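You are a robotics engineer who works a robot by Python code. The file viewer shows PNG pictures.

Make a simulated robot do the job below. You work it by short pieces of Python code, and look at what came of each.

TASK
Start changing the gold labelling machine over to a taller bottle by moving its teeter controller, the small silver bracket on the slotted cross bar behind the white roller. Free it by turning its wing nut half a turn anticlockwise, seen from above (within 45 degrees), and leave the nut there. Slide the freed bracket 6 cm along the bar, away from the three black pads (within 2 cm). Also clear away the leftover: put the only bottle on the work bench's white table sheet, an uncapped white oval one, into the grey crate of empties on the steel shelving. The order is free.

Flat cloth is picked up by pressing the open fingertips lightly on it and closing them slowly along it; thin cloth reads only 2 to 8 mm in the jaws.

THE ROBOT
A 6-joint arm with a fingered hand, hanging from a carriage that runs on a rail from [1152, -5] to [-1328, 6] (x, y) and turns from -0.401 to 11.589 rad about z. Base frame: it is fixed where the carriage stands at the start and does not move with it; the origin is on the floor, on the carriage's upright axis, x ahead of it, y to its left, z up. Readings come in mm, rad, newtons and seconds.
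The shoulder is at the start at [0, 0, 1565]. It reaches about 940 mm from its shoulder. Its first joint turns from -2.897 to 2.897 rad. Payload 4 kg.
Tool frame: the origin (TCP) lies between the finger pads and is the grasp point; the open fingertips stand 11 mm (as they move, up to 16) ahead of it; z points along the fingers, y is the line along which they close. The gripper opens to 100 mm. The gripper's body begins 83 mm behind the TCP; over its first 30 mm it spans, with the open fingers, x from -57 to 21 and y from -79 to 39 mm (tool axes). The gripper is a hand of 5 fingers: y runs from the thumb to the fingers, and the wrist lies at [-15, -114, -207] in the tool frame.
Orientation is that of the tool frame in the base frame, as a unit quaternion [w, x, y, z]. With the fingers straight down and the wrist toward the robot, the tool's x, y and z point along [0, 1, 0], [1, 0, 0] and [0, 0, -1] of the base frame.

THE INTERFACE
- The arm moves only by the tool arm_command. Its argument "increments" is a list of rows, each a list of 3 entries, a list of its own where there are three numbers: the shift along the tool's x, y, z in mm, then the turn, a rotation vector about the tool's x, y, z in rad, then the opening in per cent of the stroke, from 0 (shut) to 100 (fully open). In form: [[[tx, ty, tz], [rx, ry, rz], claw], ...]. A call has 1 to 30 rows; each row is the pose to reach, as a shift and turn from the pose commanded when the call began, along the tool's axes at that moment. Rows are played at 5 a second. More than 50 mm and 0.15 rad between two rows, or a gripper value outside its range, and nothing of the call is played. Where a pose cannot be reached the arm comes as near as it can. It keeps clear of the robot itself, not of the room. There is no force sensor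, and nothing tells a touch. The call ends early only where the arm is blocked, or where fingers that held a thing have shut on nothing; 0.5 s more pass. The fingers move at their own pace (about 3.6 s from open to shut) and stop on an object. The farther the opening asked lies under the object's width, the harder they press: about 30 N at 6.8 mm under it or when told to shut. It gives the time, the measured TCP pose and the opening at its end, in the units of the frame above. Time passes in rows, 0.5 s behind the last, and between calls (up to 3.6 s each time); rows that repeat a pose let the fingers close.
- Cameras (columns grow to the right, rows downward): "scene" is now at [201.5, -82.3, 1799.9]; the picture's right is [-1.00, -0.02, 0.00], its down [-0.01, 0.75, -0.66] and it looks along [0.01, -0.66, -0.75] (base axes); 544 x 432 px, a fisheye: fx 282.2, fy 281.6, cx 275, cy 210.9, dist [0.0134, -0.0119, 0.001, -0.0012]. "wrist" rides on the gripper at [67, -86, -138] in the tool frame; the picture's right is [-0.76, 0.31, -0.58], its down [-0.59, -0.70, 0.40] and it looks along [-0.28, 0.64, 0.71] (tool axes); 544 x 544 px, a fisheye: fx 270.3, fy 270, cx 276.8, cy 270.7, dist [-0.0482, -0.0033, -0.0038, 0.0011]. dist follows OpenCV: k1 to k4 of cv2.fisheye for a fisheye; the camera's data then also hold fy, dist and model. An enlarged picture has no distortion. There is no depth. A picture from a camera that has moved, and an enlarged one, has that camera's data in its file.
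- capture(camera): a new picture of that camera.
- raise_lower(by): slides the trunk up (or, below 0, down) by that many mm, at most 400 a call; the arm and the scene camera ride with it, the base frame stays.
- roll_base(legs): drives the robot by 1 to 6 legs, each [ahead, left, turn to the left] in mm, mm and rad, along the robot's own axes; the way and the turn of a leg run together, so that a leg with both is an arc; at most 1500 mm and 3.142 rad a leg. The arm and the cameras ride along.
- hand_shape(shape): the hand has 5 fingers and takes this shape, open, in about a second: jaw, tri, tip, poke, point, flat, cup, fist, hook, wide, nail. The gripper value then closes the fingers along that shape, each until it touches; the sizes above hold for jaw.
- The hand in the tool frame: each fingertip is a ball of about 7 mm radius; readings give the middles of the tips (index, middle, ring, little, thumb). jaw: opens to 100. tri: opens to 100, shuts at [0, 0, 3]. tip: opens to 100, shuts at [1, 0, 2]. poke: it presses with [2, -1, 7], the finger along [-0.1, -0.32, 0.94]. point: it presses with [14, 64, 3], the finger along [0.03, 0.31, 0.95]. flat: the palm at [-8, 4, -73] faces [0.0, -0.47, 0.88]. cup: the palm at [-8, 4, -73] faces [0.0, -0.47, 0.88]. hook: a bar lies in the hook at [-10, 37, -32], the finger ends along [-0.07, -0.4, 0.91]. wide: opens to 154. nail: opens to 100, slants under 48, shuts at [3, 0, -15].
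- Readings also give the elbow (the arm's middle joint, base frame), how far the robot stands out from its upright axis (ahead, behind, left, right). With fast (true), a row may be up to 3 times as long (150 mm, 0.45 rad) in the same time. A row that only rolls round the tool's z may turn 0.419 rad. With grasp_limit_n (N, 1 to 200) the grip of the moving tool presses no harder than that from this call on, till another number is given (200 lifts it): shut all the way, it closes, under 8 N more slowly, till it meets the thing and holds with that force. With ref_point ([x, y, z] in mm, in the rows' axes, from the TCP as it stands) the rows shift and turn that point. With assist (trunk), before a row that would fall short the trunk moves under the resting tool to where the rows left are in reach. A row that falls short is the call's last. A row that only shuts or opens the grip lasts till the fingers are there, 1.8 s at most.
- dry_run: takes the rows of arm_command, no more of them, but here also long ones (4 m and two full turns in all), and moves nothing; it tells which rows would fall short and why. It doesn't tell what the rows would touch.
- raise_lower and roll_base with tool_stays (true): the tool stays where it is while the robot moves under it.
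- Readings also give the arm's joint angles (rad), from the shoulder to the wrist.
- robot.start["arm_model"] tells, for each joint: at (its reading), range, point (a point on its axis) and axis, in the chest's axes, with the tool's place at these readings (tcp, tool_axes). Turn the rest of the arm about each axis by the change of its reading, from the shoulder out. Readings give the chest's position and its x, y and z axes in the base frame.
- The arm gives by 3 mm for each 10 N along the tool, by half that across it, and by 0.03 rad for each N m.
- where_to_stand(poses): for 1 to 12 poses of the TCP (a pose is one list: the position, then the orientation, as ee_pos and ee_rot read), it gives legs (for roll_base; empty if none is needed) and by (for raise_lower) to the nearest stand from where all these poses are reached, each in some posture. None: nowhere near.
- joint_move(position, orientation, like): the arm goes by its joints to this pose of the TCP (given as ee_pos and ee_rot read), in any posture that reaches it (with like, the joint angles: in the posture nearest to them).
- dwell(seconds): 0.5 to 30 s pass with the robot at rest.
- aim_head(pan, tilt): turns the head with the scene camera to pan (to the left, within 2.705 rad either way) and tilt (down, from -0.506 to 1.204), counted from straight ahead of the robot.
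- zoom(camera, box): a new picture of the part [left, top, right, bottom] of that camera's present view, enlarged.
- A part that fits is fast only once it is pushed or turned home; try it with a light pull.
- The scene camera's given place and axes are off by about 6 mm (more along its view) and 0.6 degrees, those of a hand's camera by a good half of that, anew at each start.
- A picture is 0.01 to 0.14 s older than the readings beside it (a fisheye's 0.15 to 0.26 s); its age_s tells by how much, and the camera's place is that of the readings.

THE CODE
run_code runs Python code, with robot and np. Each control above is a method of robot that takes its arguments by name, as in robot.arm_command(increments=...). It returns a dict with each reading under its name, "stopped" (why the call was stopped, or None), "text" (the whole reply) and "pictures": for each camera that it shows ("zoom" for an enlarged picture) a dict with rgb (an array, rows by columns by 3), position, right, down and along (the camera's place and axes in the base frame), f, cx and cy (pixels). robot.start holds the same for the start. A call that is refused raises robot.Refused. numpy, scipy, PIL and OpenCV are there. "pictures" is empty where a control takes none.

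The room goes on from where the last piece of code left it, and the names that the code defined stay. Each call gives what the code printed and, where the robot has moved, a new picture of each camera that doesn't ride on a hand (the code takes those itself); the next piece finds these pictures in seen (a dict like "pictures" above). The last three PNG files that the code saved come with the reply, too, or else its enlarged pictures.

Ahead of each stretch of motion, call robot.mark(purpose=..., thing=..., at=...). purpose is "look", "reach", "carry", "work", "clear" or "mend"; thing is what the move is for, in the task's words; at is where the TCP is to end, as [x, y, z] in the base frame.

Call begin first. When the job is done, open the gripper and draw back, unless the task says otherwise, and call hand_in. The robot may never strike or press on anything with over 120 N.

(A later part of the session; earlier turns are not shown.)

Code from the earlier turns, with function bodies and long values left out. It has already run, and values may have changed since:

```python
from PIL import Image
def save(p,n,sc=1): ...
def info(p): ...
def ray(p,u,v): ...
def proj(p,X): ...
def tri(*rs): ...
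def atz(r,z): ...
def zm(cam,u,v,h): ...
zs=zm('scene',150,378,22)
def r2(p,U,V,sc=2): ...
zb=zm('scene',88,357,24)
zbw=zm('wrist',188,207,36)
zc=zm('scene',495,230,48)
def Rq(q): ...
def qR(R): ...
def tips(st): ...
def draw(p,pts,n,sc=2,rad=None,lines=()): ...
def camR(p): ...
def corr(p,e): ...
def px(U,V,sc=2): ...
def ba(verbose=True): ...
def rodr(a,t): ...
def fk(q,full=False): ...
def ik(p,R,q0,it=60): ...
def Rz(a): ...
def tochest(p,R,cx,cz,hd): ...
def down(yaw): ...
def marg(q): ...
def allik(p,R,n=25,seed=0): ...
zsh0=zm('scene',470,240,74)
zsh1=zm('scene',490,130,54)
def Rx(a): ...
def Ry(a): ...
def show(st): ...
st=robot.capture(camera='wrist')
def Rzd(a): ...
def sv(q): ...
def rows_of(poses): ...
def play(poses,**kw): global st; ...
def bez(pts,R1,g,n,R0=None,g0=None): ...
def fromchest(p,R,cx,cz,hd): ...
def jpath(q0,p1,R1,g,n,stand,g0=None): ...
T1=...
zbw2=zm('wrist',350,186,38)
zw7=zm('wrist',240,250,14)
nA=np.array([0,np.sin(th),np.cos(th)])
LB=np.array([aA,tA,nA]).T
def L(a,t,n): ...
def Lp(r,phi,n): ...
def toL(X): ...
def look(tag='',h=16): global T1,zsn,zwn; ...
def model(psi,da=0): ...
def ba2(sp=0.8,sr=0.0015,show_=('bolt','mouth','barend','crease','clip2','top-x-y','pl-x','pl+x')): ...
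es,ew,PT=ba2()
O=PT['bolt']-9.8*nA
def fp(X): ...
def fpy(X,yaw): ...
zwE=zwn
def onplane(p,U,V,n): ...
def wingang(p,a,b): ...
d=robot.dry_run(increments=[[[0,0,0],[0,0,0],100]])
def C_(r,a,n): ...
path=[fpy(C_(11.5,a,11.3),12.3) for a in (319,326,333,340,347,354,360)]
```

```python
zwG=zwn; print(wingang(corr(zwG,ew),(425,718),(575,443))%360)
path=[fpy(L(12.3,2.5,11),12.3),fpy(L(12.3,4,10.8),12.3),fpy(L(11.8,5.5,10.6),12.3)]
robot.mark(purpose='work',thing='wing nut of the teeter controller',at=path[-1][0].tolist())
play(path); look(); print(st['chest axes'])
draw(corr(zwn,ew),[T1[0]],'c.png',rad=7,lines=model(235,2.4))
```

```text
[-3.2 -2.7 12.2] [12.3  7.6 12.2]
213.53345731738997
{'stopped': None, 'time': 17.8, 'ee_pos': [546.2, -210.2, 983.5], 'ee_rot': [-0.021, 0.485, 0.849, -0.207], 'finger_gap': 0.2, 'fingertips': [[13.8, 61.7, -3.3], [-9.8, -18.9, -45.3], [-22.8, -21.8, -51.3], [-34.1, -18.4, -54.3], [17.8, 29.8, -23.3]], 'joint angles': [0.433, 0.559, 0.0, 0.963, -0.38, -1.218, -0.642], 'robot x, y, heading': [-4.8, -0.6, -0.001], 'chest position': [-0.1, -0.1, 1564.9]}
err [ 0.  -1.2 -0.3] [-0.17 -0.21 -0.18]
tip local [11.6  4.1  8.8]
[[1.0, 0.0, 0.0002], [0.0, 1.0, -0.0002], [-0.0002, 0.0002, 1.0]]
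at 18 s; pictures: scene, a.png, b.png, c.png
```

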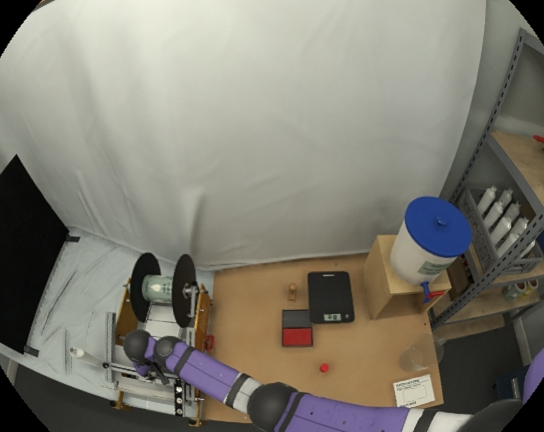

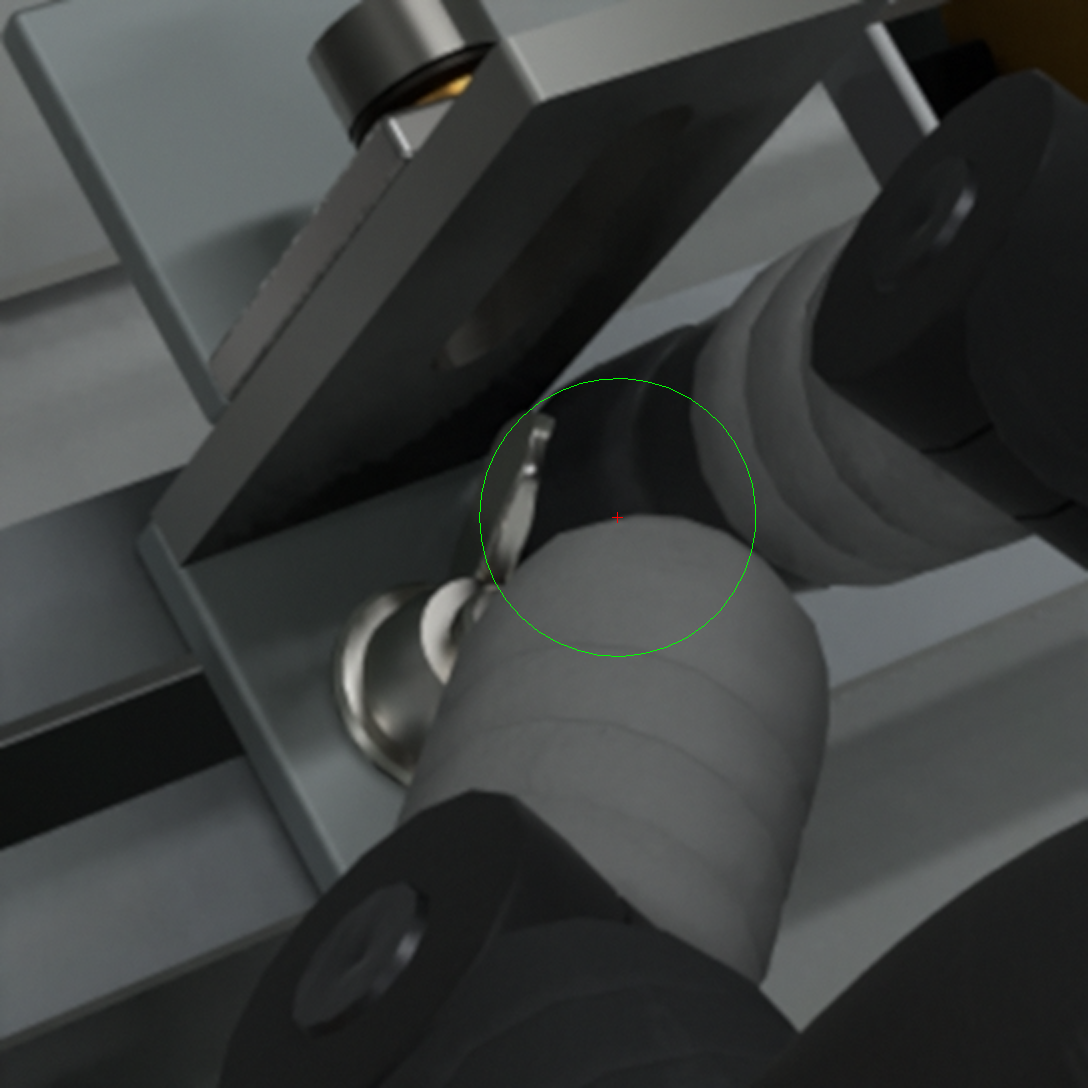

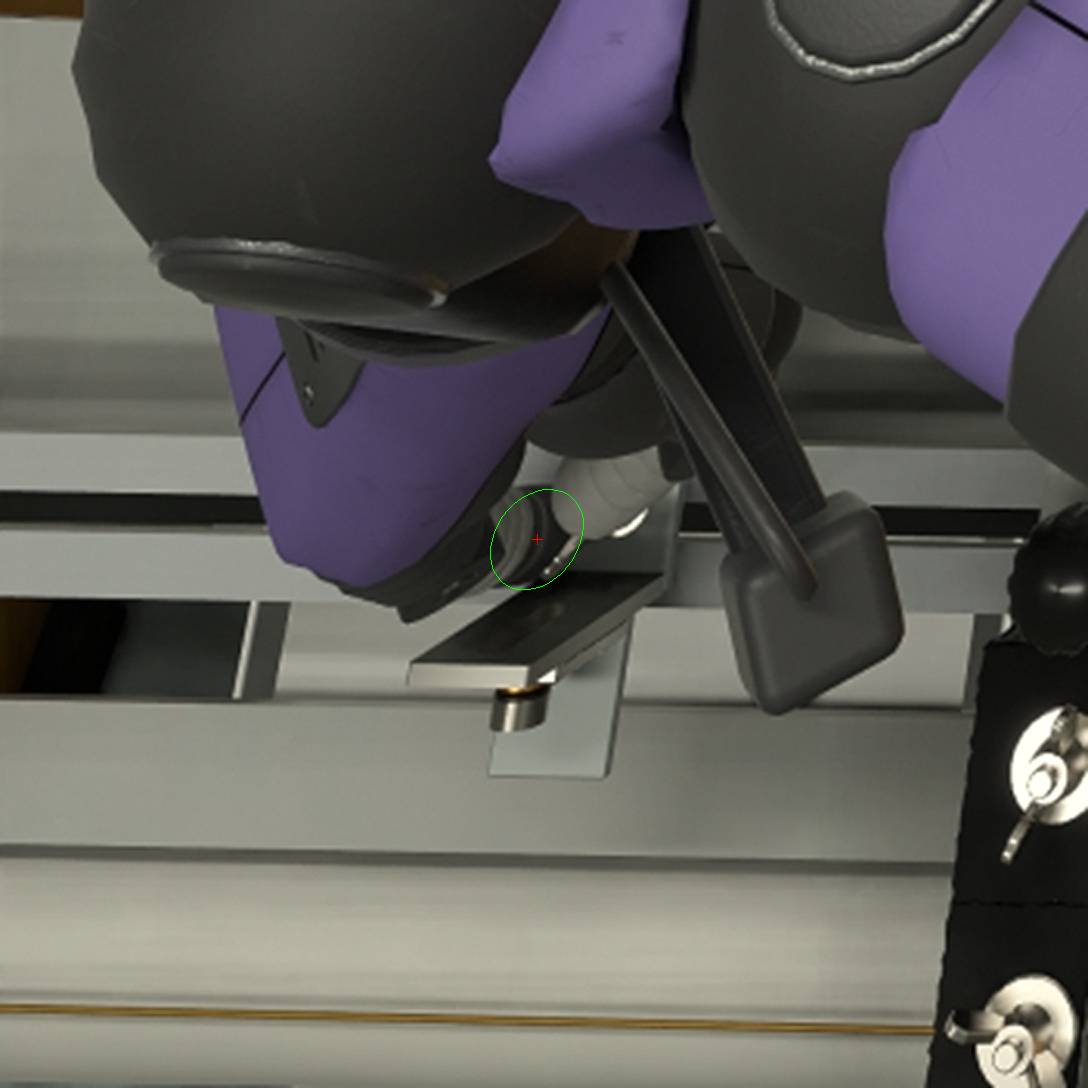

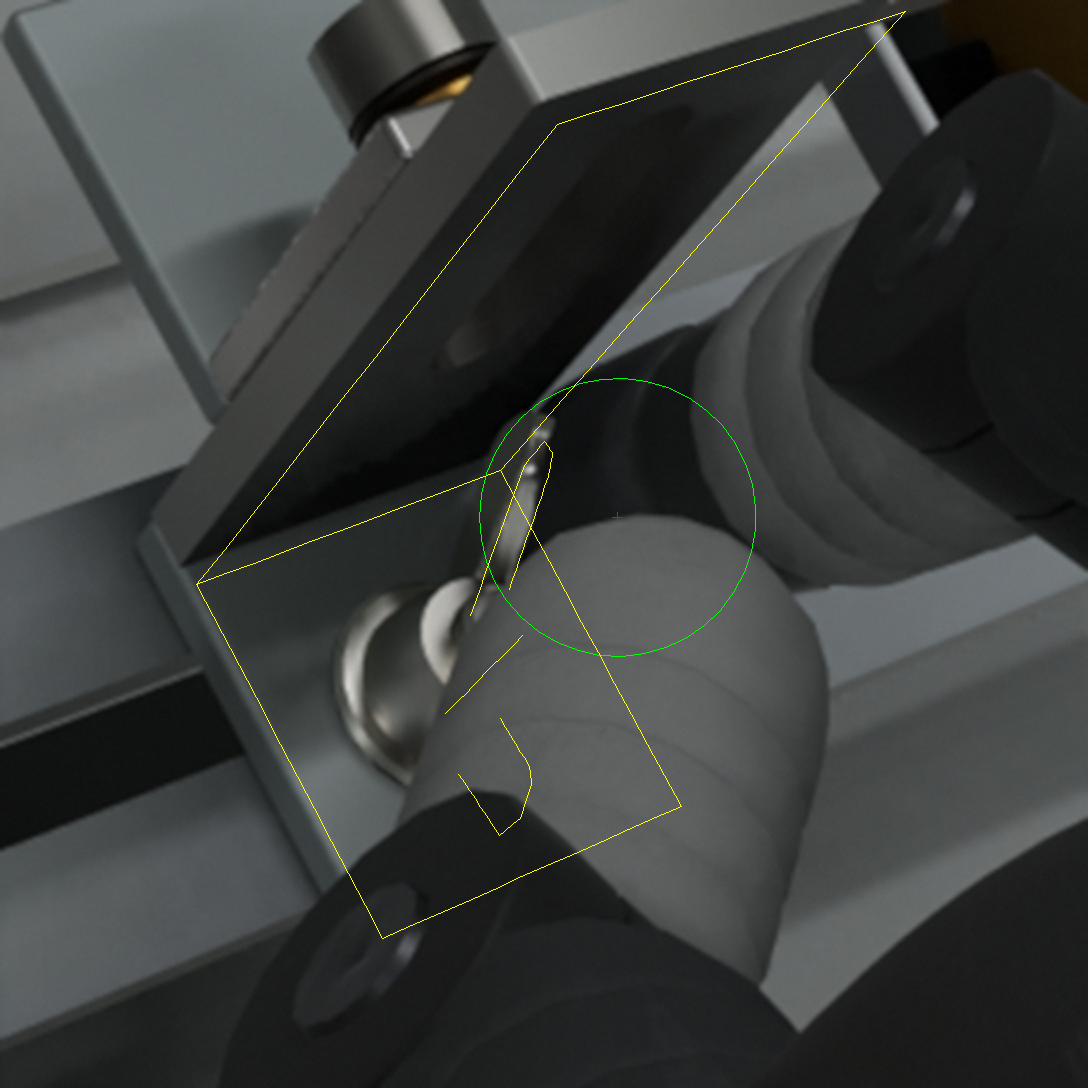

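```python
zwH=zwn
path=[fpy(L(14.5,2.5,13),12),fpy(L(14,0,20),11),fpy(L(8,-1,25),9.5),fpy(L(-1,-0.5,26),8),fpy(L(-9,1,24.5),6.5),fpy(L(-13.5,2,19),5.5),fpy(L(-13.5,1.5,13),5),
fpy(L(-12,-0.5,11.3),5),fpy(L(-10.5,-2.5,11.3),5),fpy(L(-9.2,-4,11.3),5),fpy(L(-8,-5.2,11.3),5),fpy(L(-6.6,-6.3,11.3),5)]
robot.mark(purpose='work',thing='wing nut of the teeter controller',at=path[-1][0].tolist())
play(path); look(); print(st['chest axes'])
draw(corr(zwn,ew),[T1[0]],'c.png',rad=7,lines=model(260,2.4))
```

```text
{'stopped': None, 'time': 20.7, 'ee_pos': [522.8, -213.5, 984.7], 'ee_rot': [-0.015, 0.535, 0.822, -0.196], 'finger_gap': 93.4, 'fingertips': [[14.1, 60.7, -2.9], [-9.8, -18.9, -45.3], [-22.8, -21.8, -51.3], [-34.1, -18.4, -54.3], [17.8, 29.8, -23.3]], 'joint angles': [0.459, 0.452, 0.0, 1.14, -0.386, -1.243, -0.55], 'robot x, y, heading': [-4.8, -0.6, -0.001], 'chest position': [-0.4, 0.2, 1564.9]}
err [ 0.5  0.7 -1.9] [-0.2   0.17  0.35]
tip local [-8.  -5.   8.4]
[[1.0, 0.0, -0.0002], [0.0, 1.0, 0.0001], [0.0002, -0.0001, 1.0]]
at 21 s; pictures: scene, a.png, b.png, c.png
```

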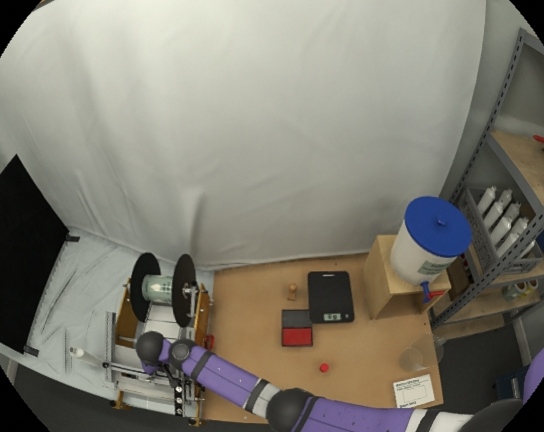

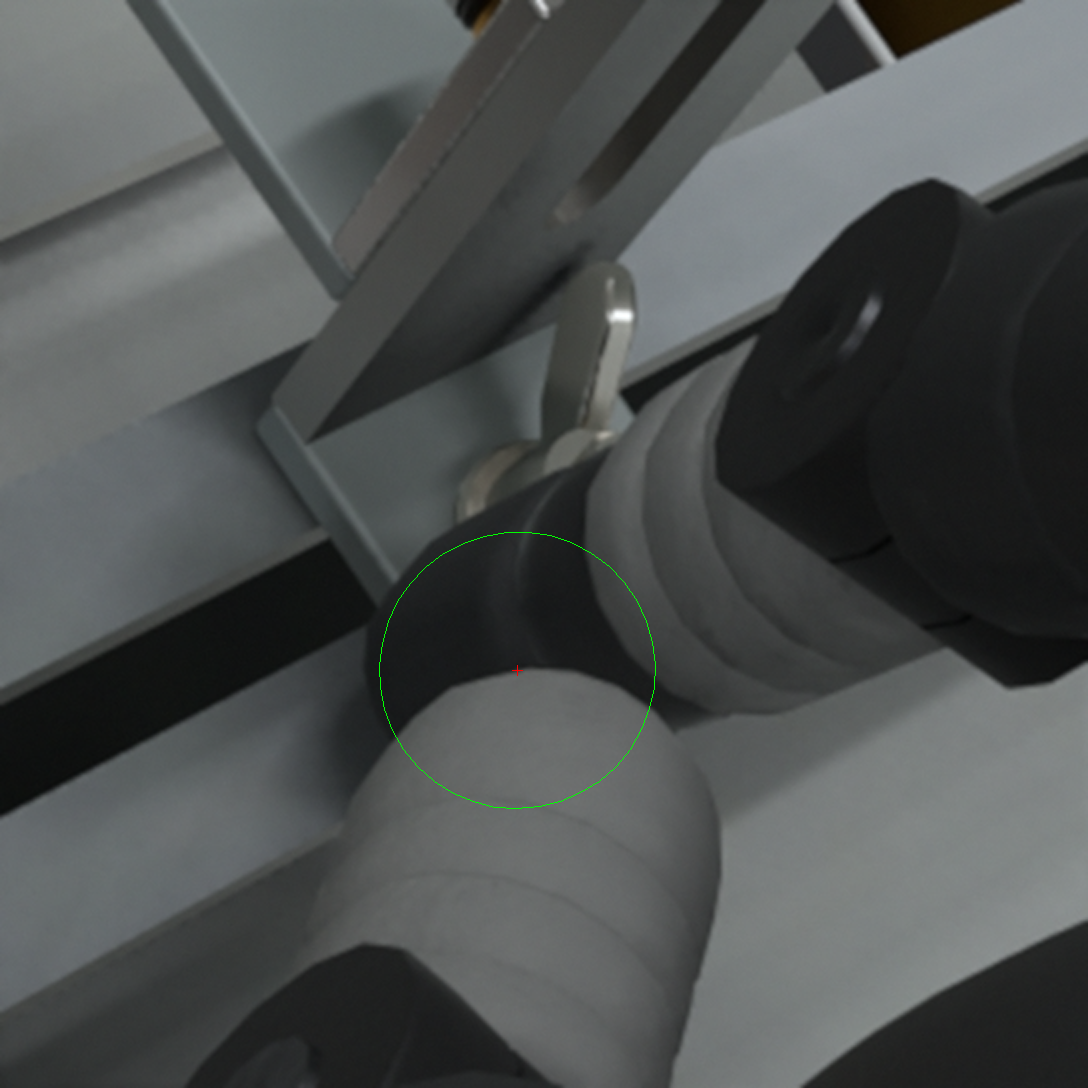

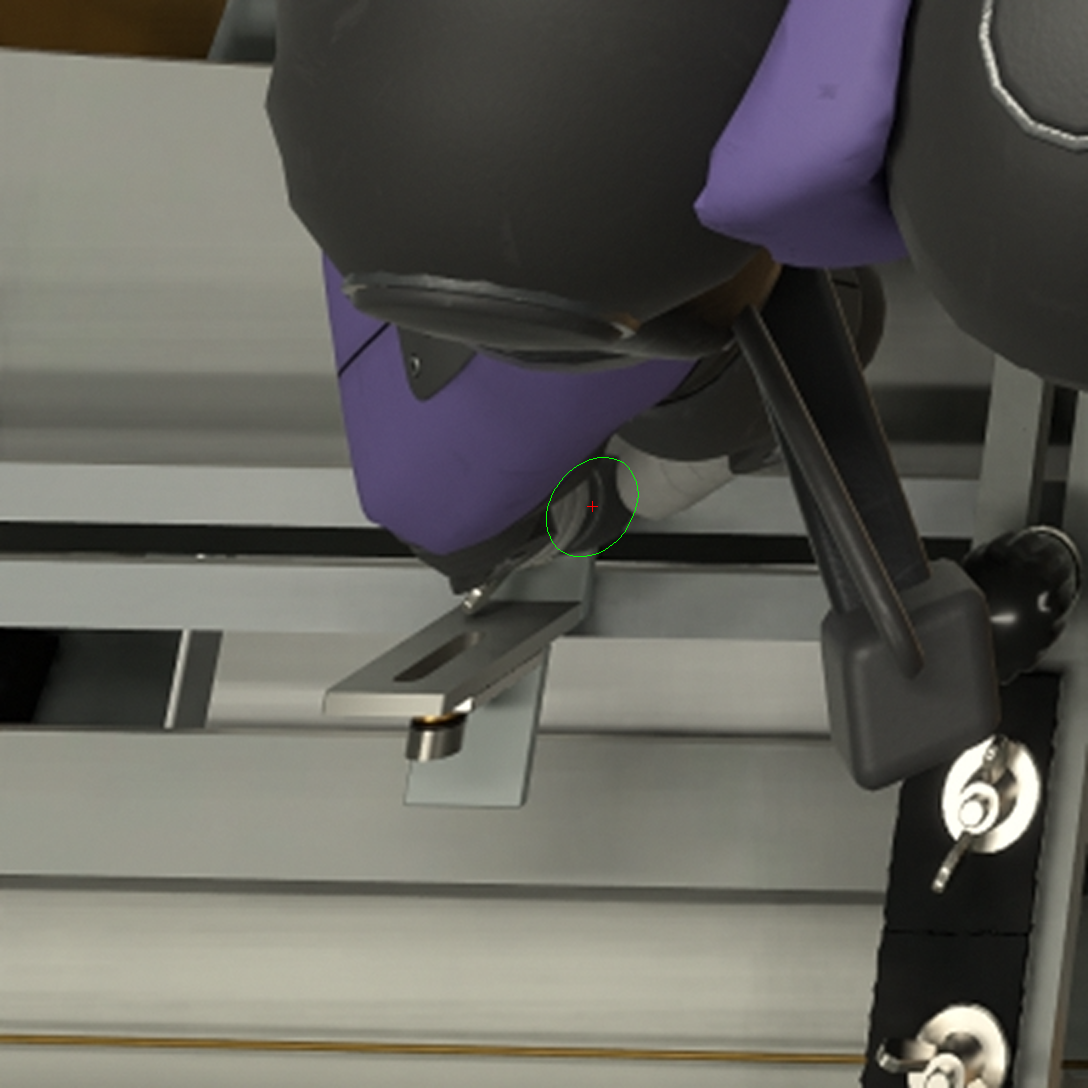

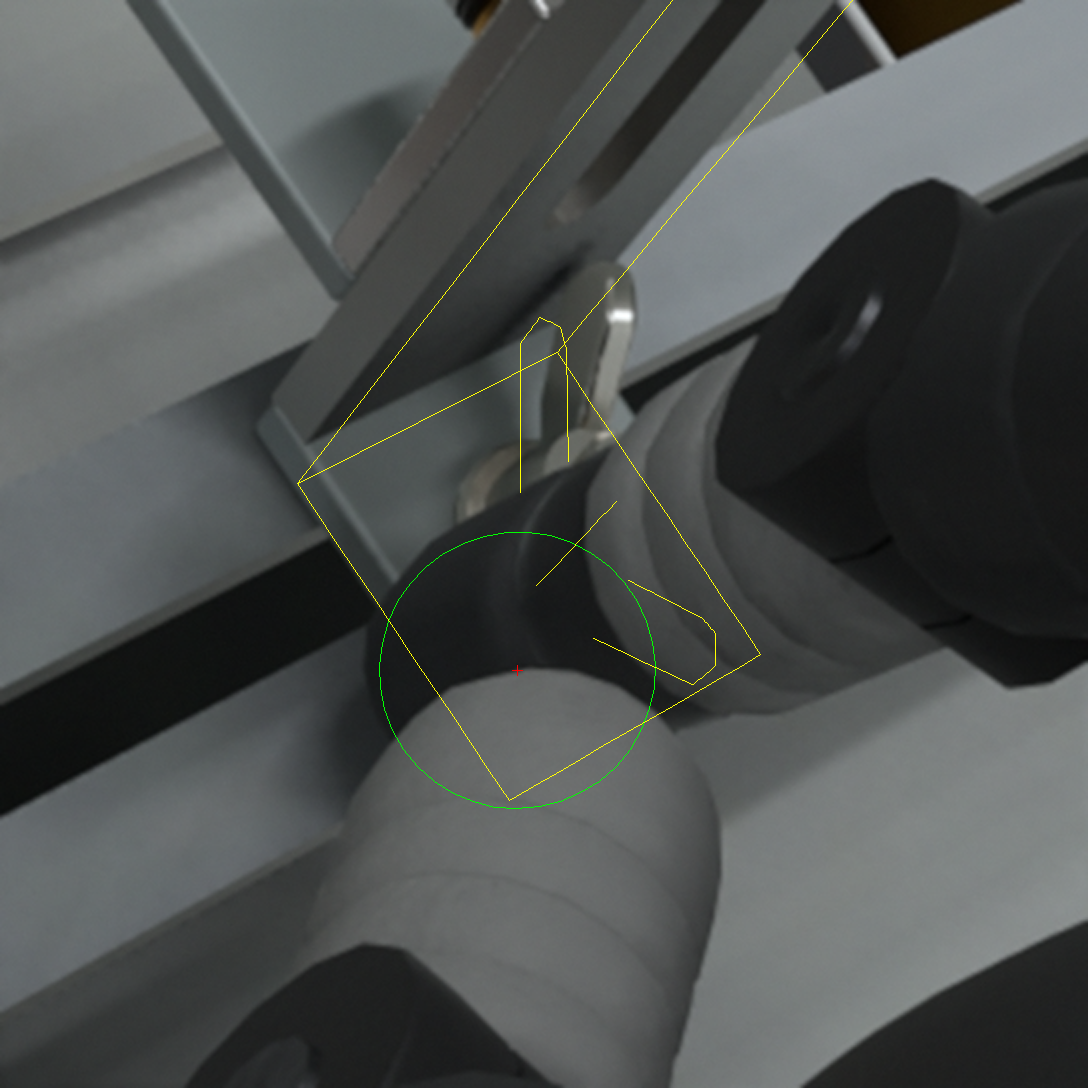

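```python
zwI=zwn
path=[fpy(L(-5.7,-7.8,11.5),5),fpy(L(-4.7,-9.2,11.7),5),fpy(L(-3.4,-10.2,11.8),5)]
robot.mark(purpose='work',thing='wing nut of the teeter controller',at=path[-1][0].tolist())
play(path); look(); print(st['chest axes'])
draw(corr(zwn,ew),[T1[0]],'c.png',rad=7,lines=model(260,4.3))
```

```text
{'stopped': None, 'time': 21.8, 'ee_pos': [527.1, -218.2, 986.7], 'ee_rot': [-0.014, 0.536, 0.821, -0.195], 'finger_gap': 93.4, 'fingertips': [[11.3, 62.3, -3.2], [-9.8, -18.9, -45.3], [-22.8, -21.8, -51.3], [-34.1, -18.4, -54.3], [17.8, 29.8, -23.3]], 'joint angles': [0.464, 0.468, 0.0, 1.121, -0.384, -1.239, -0.555], 'robot x, y, heading': [-4.8, -0.6, -0.001], 'chest position': [-0.3, 0.1, 1564.9]}
err [ 1.6 -0.6 -1.8] [-0.19 -0.    0.21]
tip local [ -0.9 -12.    8.2]
[[1.0, -0.0001, -0.0001], [0.0001, 1.0, 0.0], [0.0001, 0.0, 1.0]]
at 22 s; pictures: scene, a.png, b.png, c.png
```

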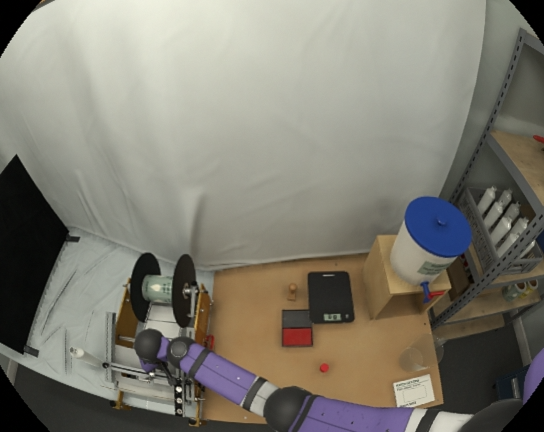

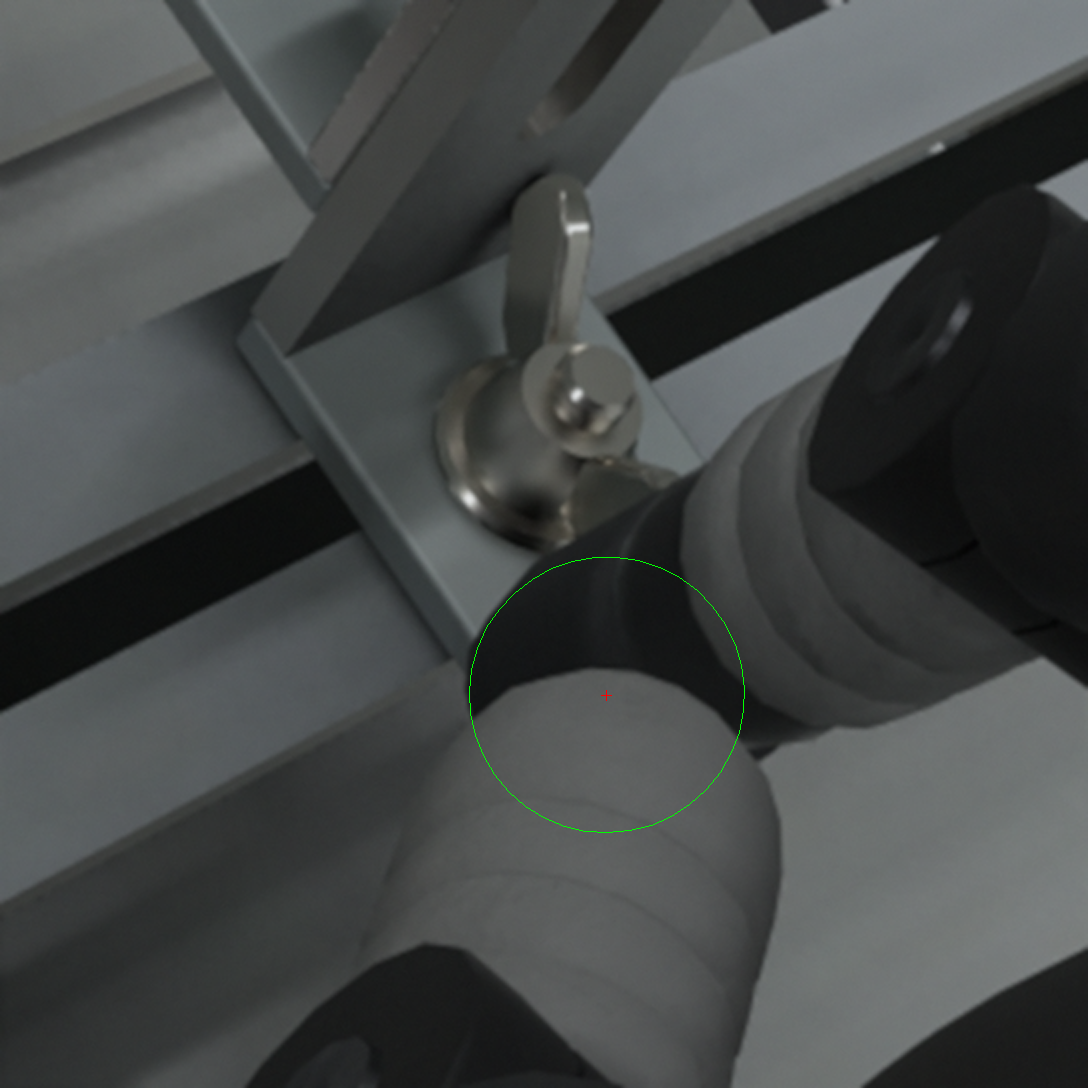

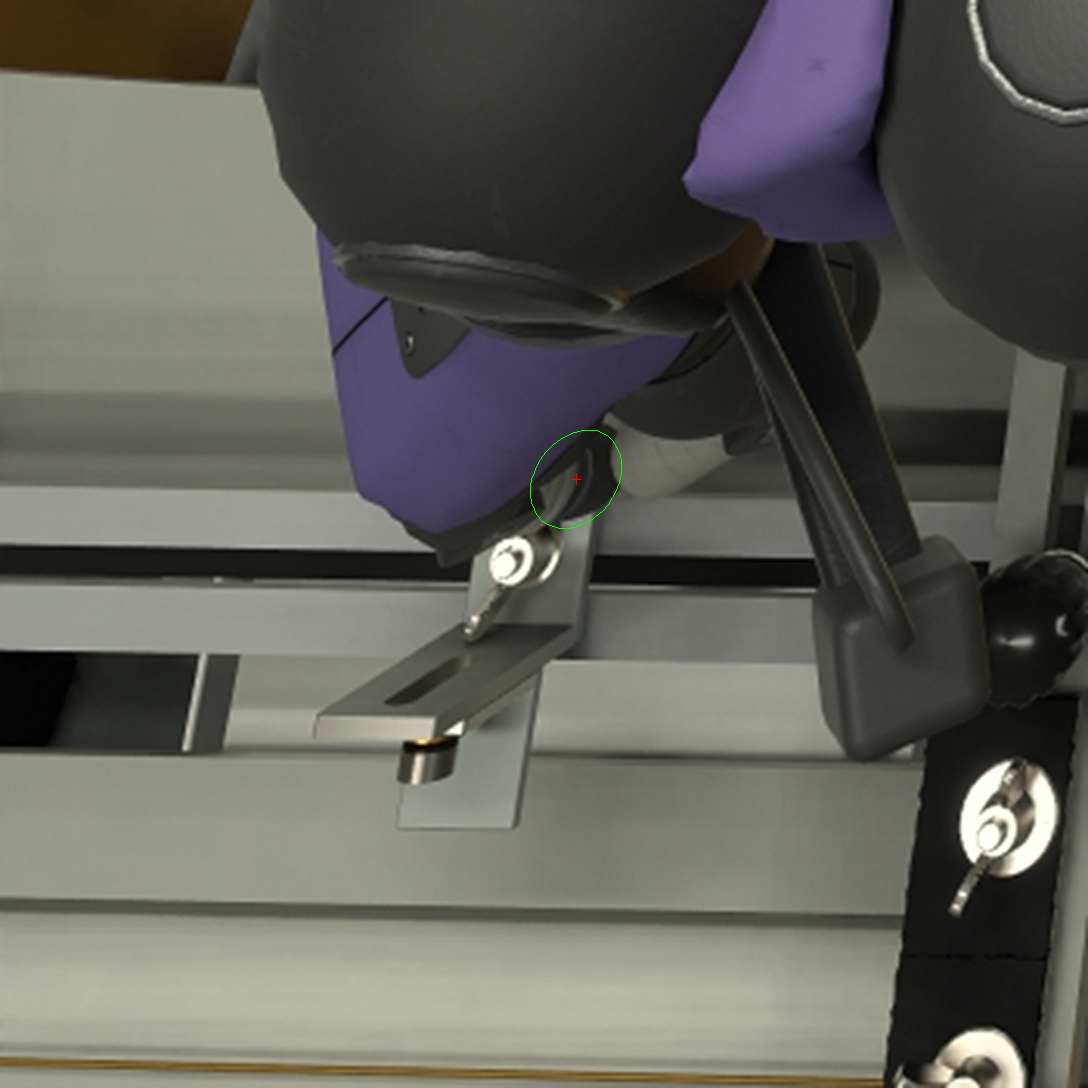

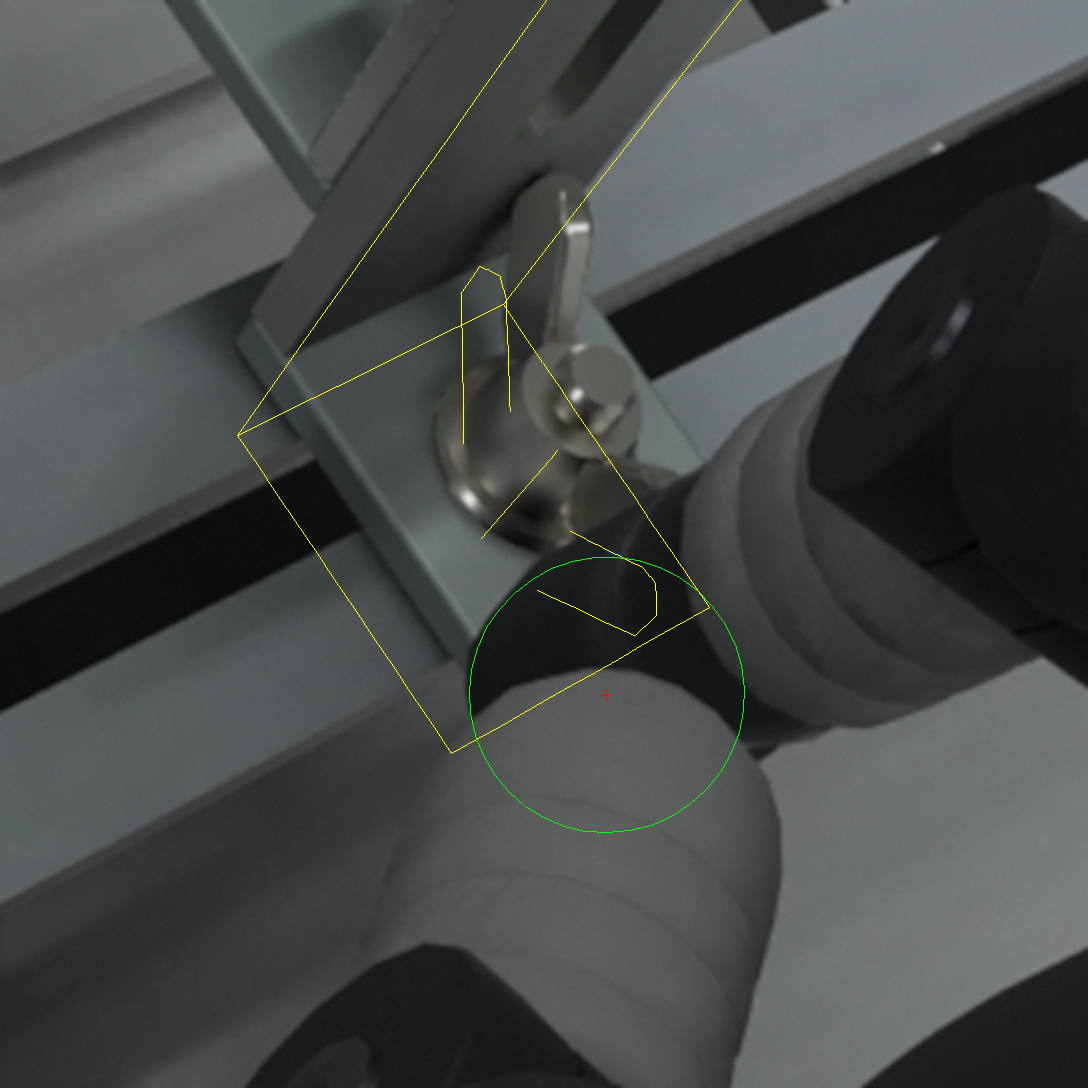

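```python
zwJ=zwn
path=[fpy(L(-8,-8,13),4),fpy(L(-13,-1,15),2),fpy(L(-15,8,16),0),fpy(L(-14,13.5,16),-2),fpy(L(-10.5,14.5,16),-3)]
path+=[fpy(L(a,14.5,16),-3) for a in (-7,-3,1,6,11,16,21,26,31,36,40,43)]
d=robot.dry_run(increments=rows_of(path)); print(d['text'])
if 'every row is in reach' in d['text']:
    robot.mark(purpose='work',thing='teeter controller bracket',at=path[-1][0].tolist())
    play(path)
    T1=tips(st); print(toL(T1[0]))
    w=robot.capture(camera='wrist')['pictures']['wrist']; u=proj(corr(w,ew),L(58,5,15)); zwn=zm('wrist',u[0],u[1],40); draw(corr(zwn,ew),[T1[0]],'a.png',rad=7,lines=model(250,60))
    zsn=zm('scene',140,372,32); save(zsn,'b.png',2)
```

```text
every row is in reach
fingertips at the last pose, as now bent (base frame): [[623.0, -160.0, 962.0], [563.0, -188.0, 1029.0], [565.0, -199.0, 1038.0], [572.0, -208.0, 1042.0], [596.0, -156.0, 989.0]]
{'stopped': None, 'time': 25.7, 'ee_pos': [567.8, -186.3, 980.5], 'ee_rot': [-0.007, 0.595, 0.783, -0.179], 'finger_gap': 0.2, 'fingertips': [[14.6, 63.8, -3.9], [-9.8, -18.9, -45.3], [-22.8, -21.8, -51.3], [-34.1, -18.4, -54.3], [17.8, 29.8, -23.3]], 'joint angles': [0.339, 0.511, 0.0, 1.019, -0.12, -1.133, -0.559], 'robot x, y, heading': [-4.8, -0.6, -0.001], 'chest position': [-0.4, 0.1, 1564.9]}
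err [ 0.9  0.  -0.1] [-0.06  0.04 -0.12]
[45.32003417 15.7788126  14.96624121]
at 26 s; pictures: scene, a.png, b.png
```

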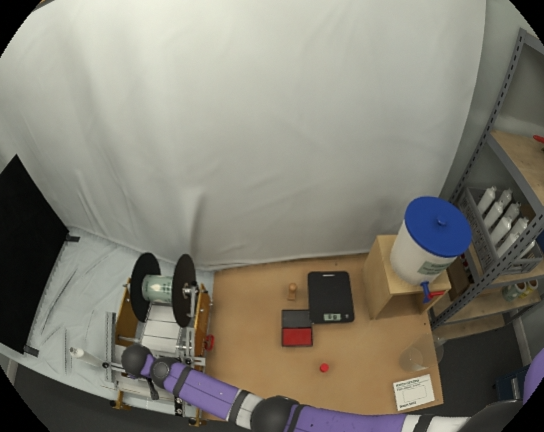

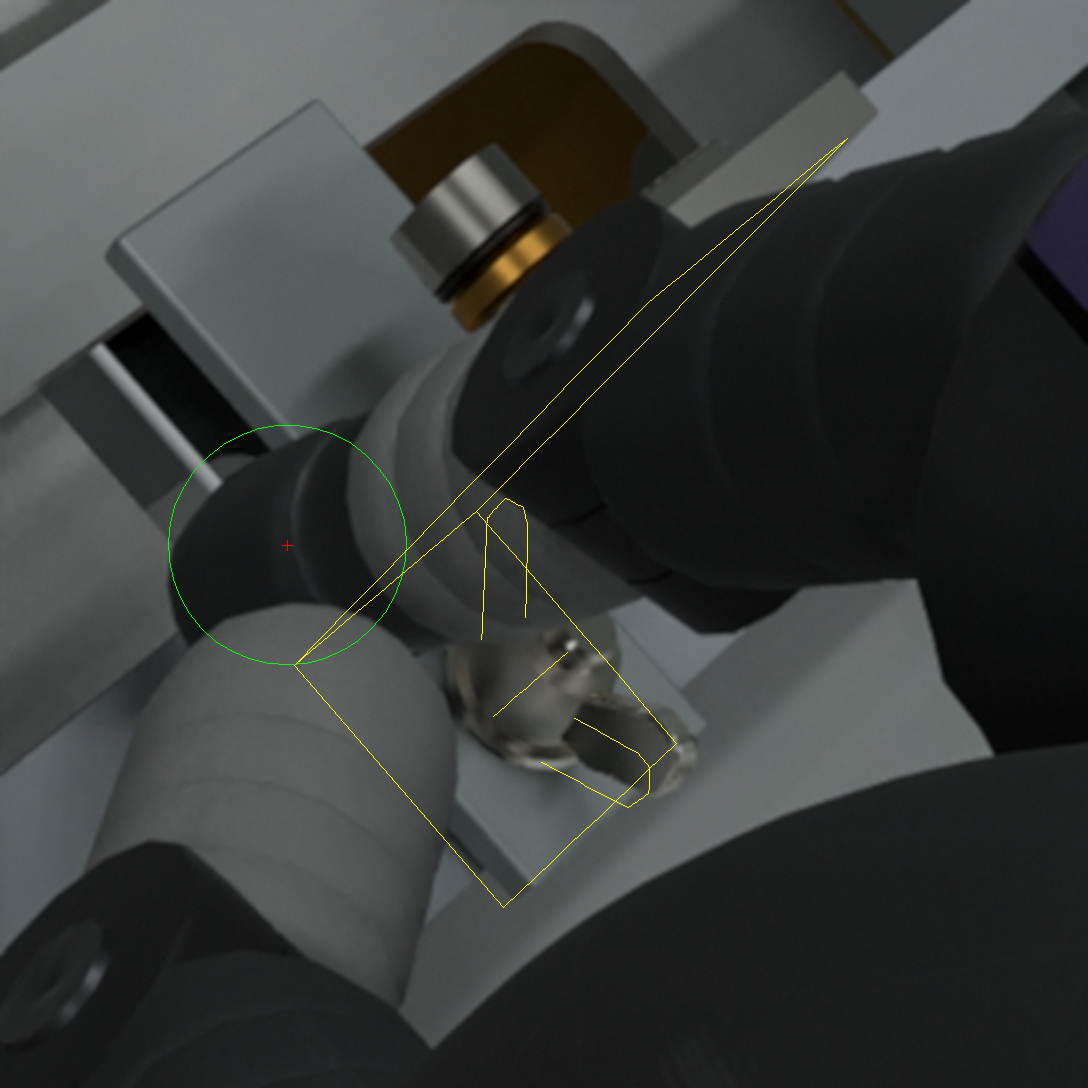

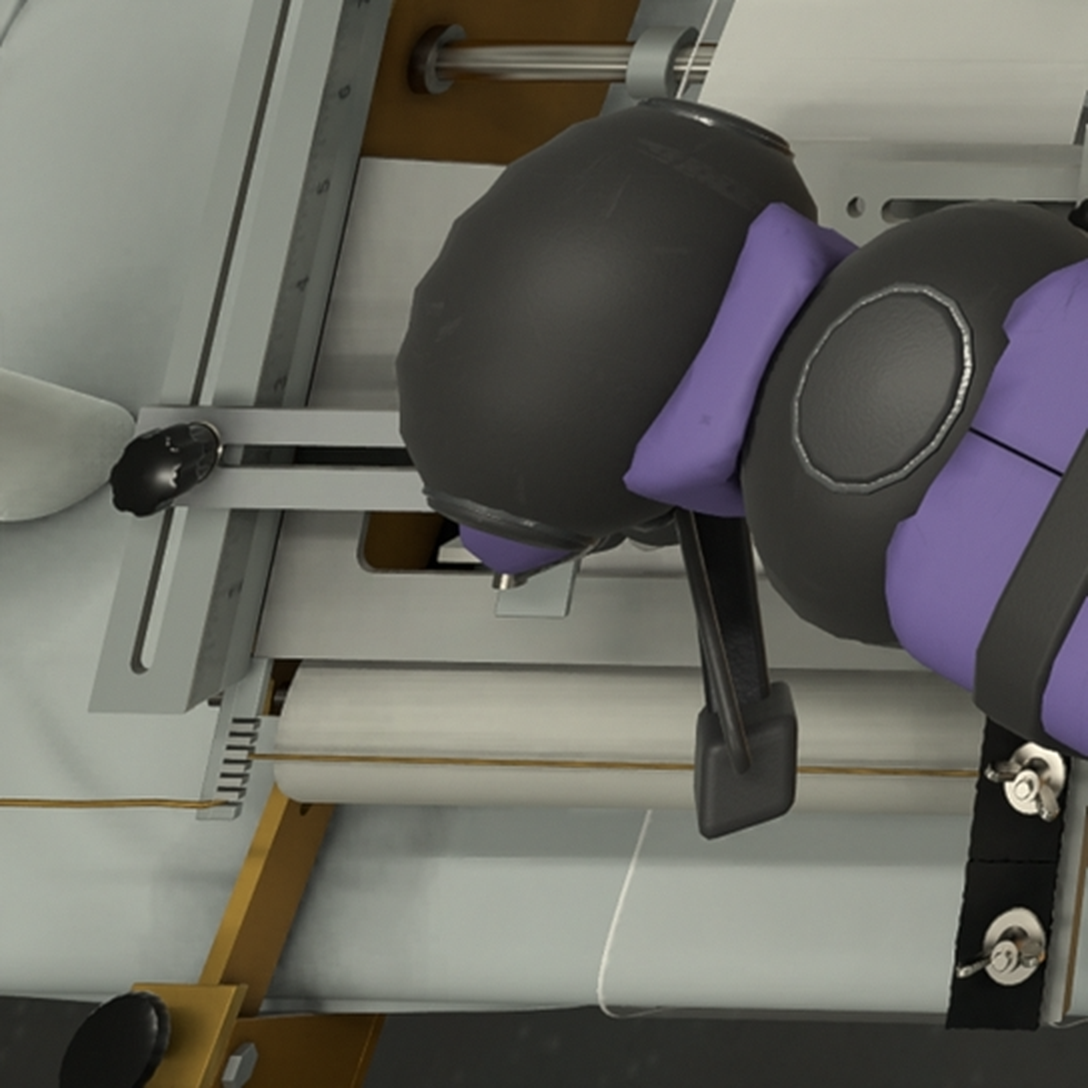

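```python
print('slide',onplane(corr(zsn,es),567,616,11.7)-onplane(corr(zs,es),678,641,11.7))
M=PT['mouth']
sil=[(corr(zb,es),[(600,390),(820,461)],[(400,549),(700,590)]),(corr(zbw,ew),[(740,550),(505,915)],[(540,440),(370,825)]),(corr(zbw2,ew),[(620,722),(350,842)],[(600,443),(310,628)])]
for p,e1,e2 in sil:
    out=[]
    for U in e1+e2:
        o,d=r2(p,*U); h=d[:2]/np.linalg.norm(d[:2]); nn=np.array([-h[1],h[0]]); lam=((M-o)[:2]@h)/np.linalg.norm(d[:2])
        out.append((round(float(np.degrees(np.arctan2(h[1],h[0]))),1),round(float((o-M)[:2]@nn),1),round(float(o[2]+lam*d[2]))))
    print(out)
def bottle(c,z0,thd,A=29,B=16,H=179,hs=143):
    ln=[]
    for z,a,b in ((0,A,B),(hs,A,B),(H-19,12.5,12.5),(H,11,11)):
        P=[np.array([c[0],c[1],z0+z])+Rzd(thd)@np.array([a*np.cos(t),b*np.sin(t),0]) for t in np.linspace(0,2*np.pi,25)]
        ln+=list(zip(P,P[1:]))
    return ln
draw(corr(zb,es),[M],'a.png',lines=bottle(M,803,35))
draw(corr(zbw,ew),[M],'b.png',lines=bottle(M,803,35))
p=corr(zsh0,es); ft=atz(r2(p,630,966),0); print('foot',ft)
def aty(r,y): o,d=r; return (o+d*(y-o[1])/d[1]).round(1)
for n,U in {'shelf0':(700,955),'shelf1':(1005,870),'shelf2':(600,710),'post':(700,540),'post2':(750,630),'shelf3':(955,340)}.items(): print(n,aty(r2(p,*U),ft[1]))
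```

```text
slide [61.93183539 -0.69626715  0.        ]
[(-10.4, -21.1, 908), (-10.2, -17.9, 801), (-7.0, 20.3, 942), (-7.2, 17.5, 820)]
[(8.8, -19.6, 932), (9.1, -17.2, 802), (13.8, 16.9, 929), (13.2, 12.8, 807)]
[(-5.8, -21.4, 923), (-5.4, -18.7, 866), (-0.7, 18.5, 940), (-0.9, 17.0, 878)]
foot [-1458.9  -455.      0. ]
shelf0 [-1503.2  -455.     74. ]
shelf1 [-1500.2  -455.    500.2]
shelf2 [-697.9 -455.   942.2]
post [-557.4 -455.  1212.9]
post2 [-698.2 -455.  1087.9]
shelf3 [-527.1 -455.  1406.6]
at 26 s; pictures: a.png, b.png
```

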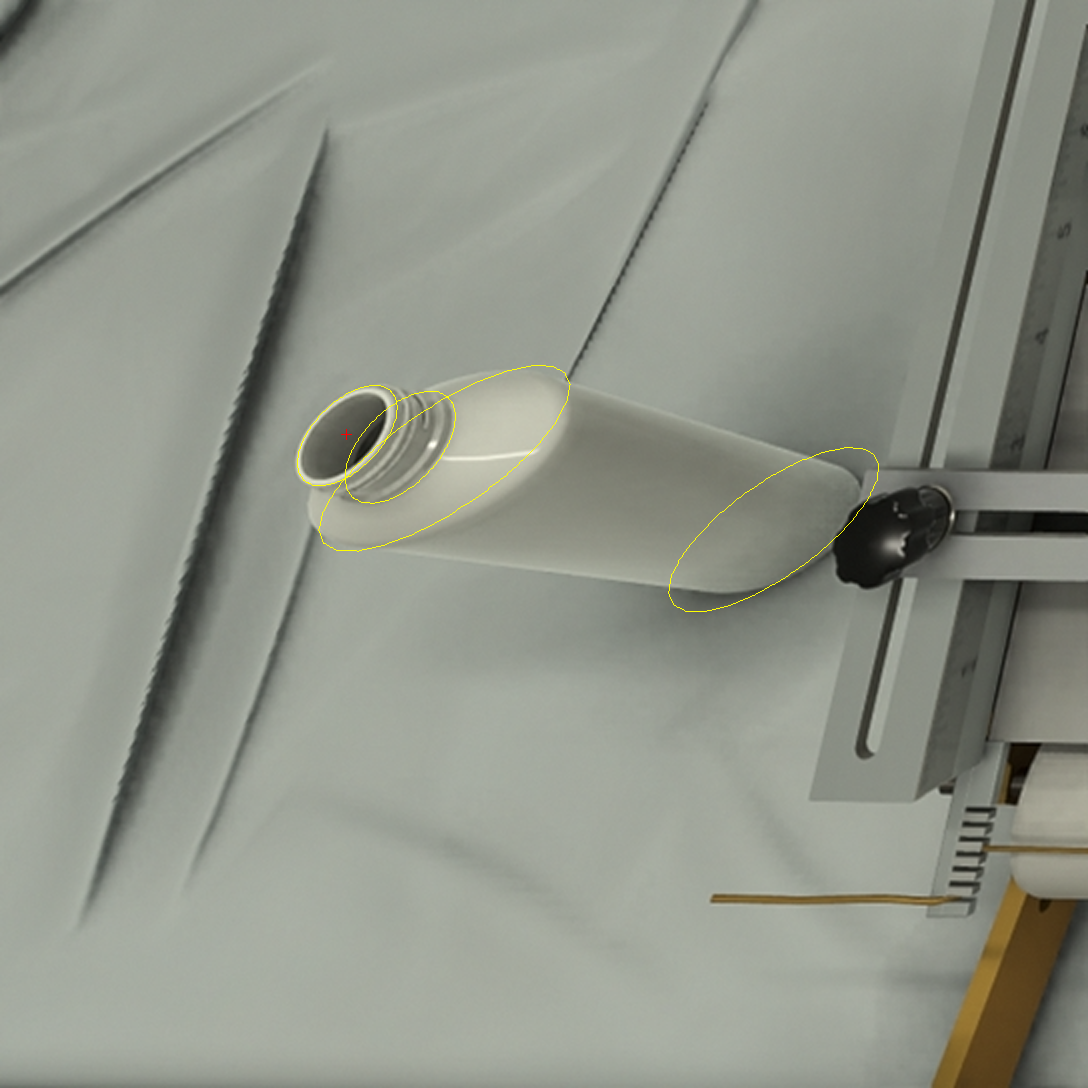

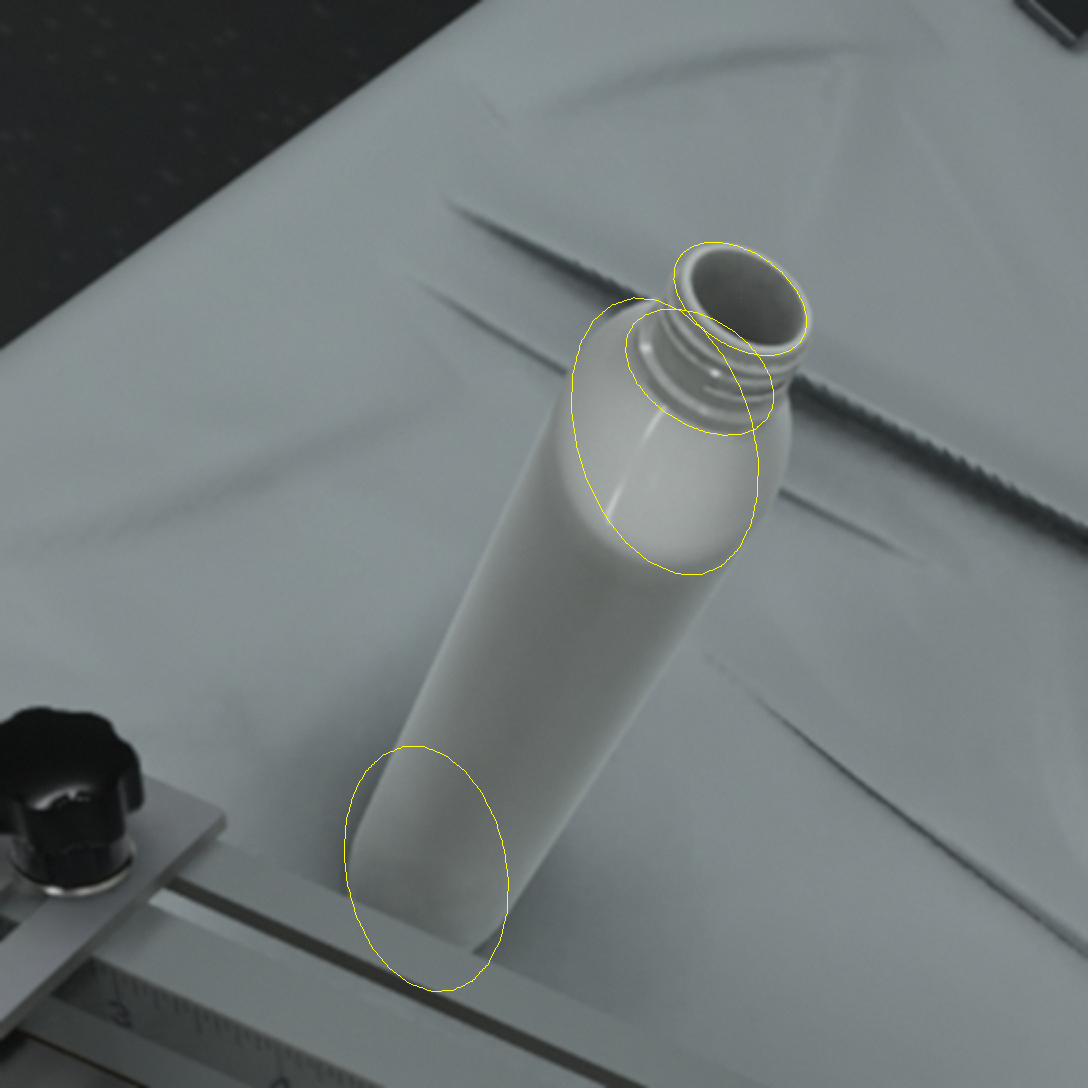

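```python
p=corr(zc,es)
for U in ((417,236),(595,244),(495,329),(686,337),(587,435),(789,445),(685,553)): print('mouth',atz(r2(p,*U),1125))
print('mouth dia',np.linalg.norm(atz(r2(p,763,445),1125)-atz(r2(p,815,445),1125)))
for z in (1040,1060,1080):
  print(z,[atz(r2(p,*U),z) for U in ((160,243),(1052,760),(470,720))])
print('bottom',[atz(r2(p,*U),942) for U in ((868,845),(345,797),(80,345))])
z=zm('scene',515,250,28); im=z['rgb'].astype(float)/255; Image.fromarray((255*im**0.7).astype('uint8')).resize((1088,1088),Image.LANCZOS).save('a.png'); zc2=z
save(zsh1,'b.png',2)
draw(corr(zb,es),[M],'c.png',lines=bottle(M,805,26,29,17,177,143))
```

```text
mouth [-745.6 -824.6 1125. ]
mouth [-857.6 -816.7 1125. ]
mouth [-739.6 -738.  1125. ]
mouth [-853.2 -731.1 1125. ]
mouth [-735.4 -650.8 1125. ]
mouth [-847.1 -643.4 1125. ]
mouth [-728.8 -565.7 1125. ]
mouth dia 30.100000000000023
1040 [array([-669. , -909.8, 1040. ]), array([-942.7, -485.6, 1040. ]), array([-637.2, -509. , 1040. ])]
1060 [array([-646.1, -888.1, 1060. ]), array([-912.6, -475.1, 1060. ]), array([-615.1, -497.9, 1060. ])]
1080 [array([-623.2, -866.5, 1080. ]), array([-882.5, -464.5, 1080. ]), array([-593. , -486.7, 1080. ])]
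bottom [array([-928.7, -480. ,  942. ]), array([-633.3, -509.6,  942. ]), array([-656.5, -896.6,  942. ])]
at 26 s; pictures: a.png, b.png, c.png
```

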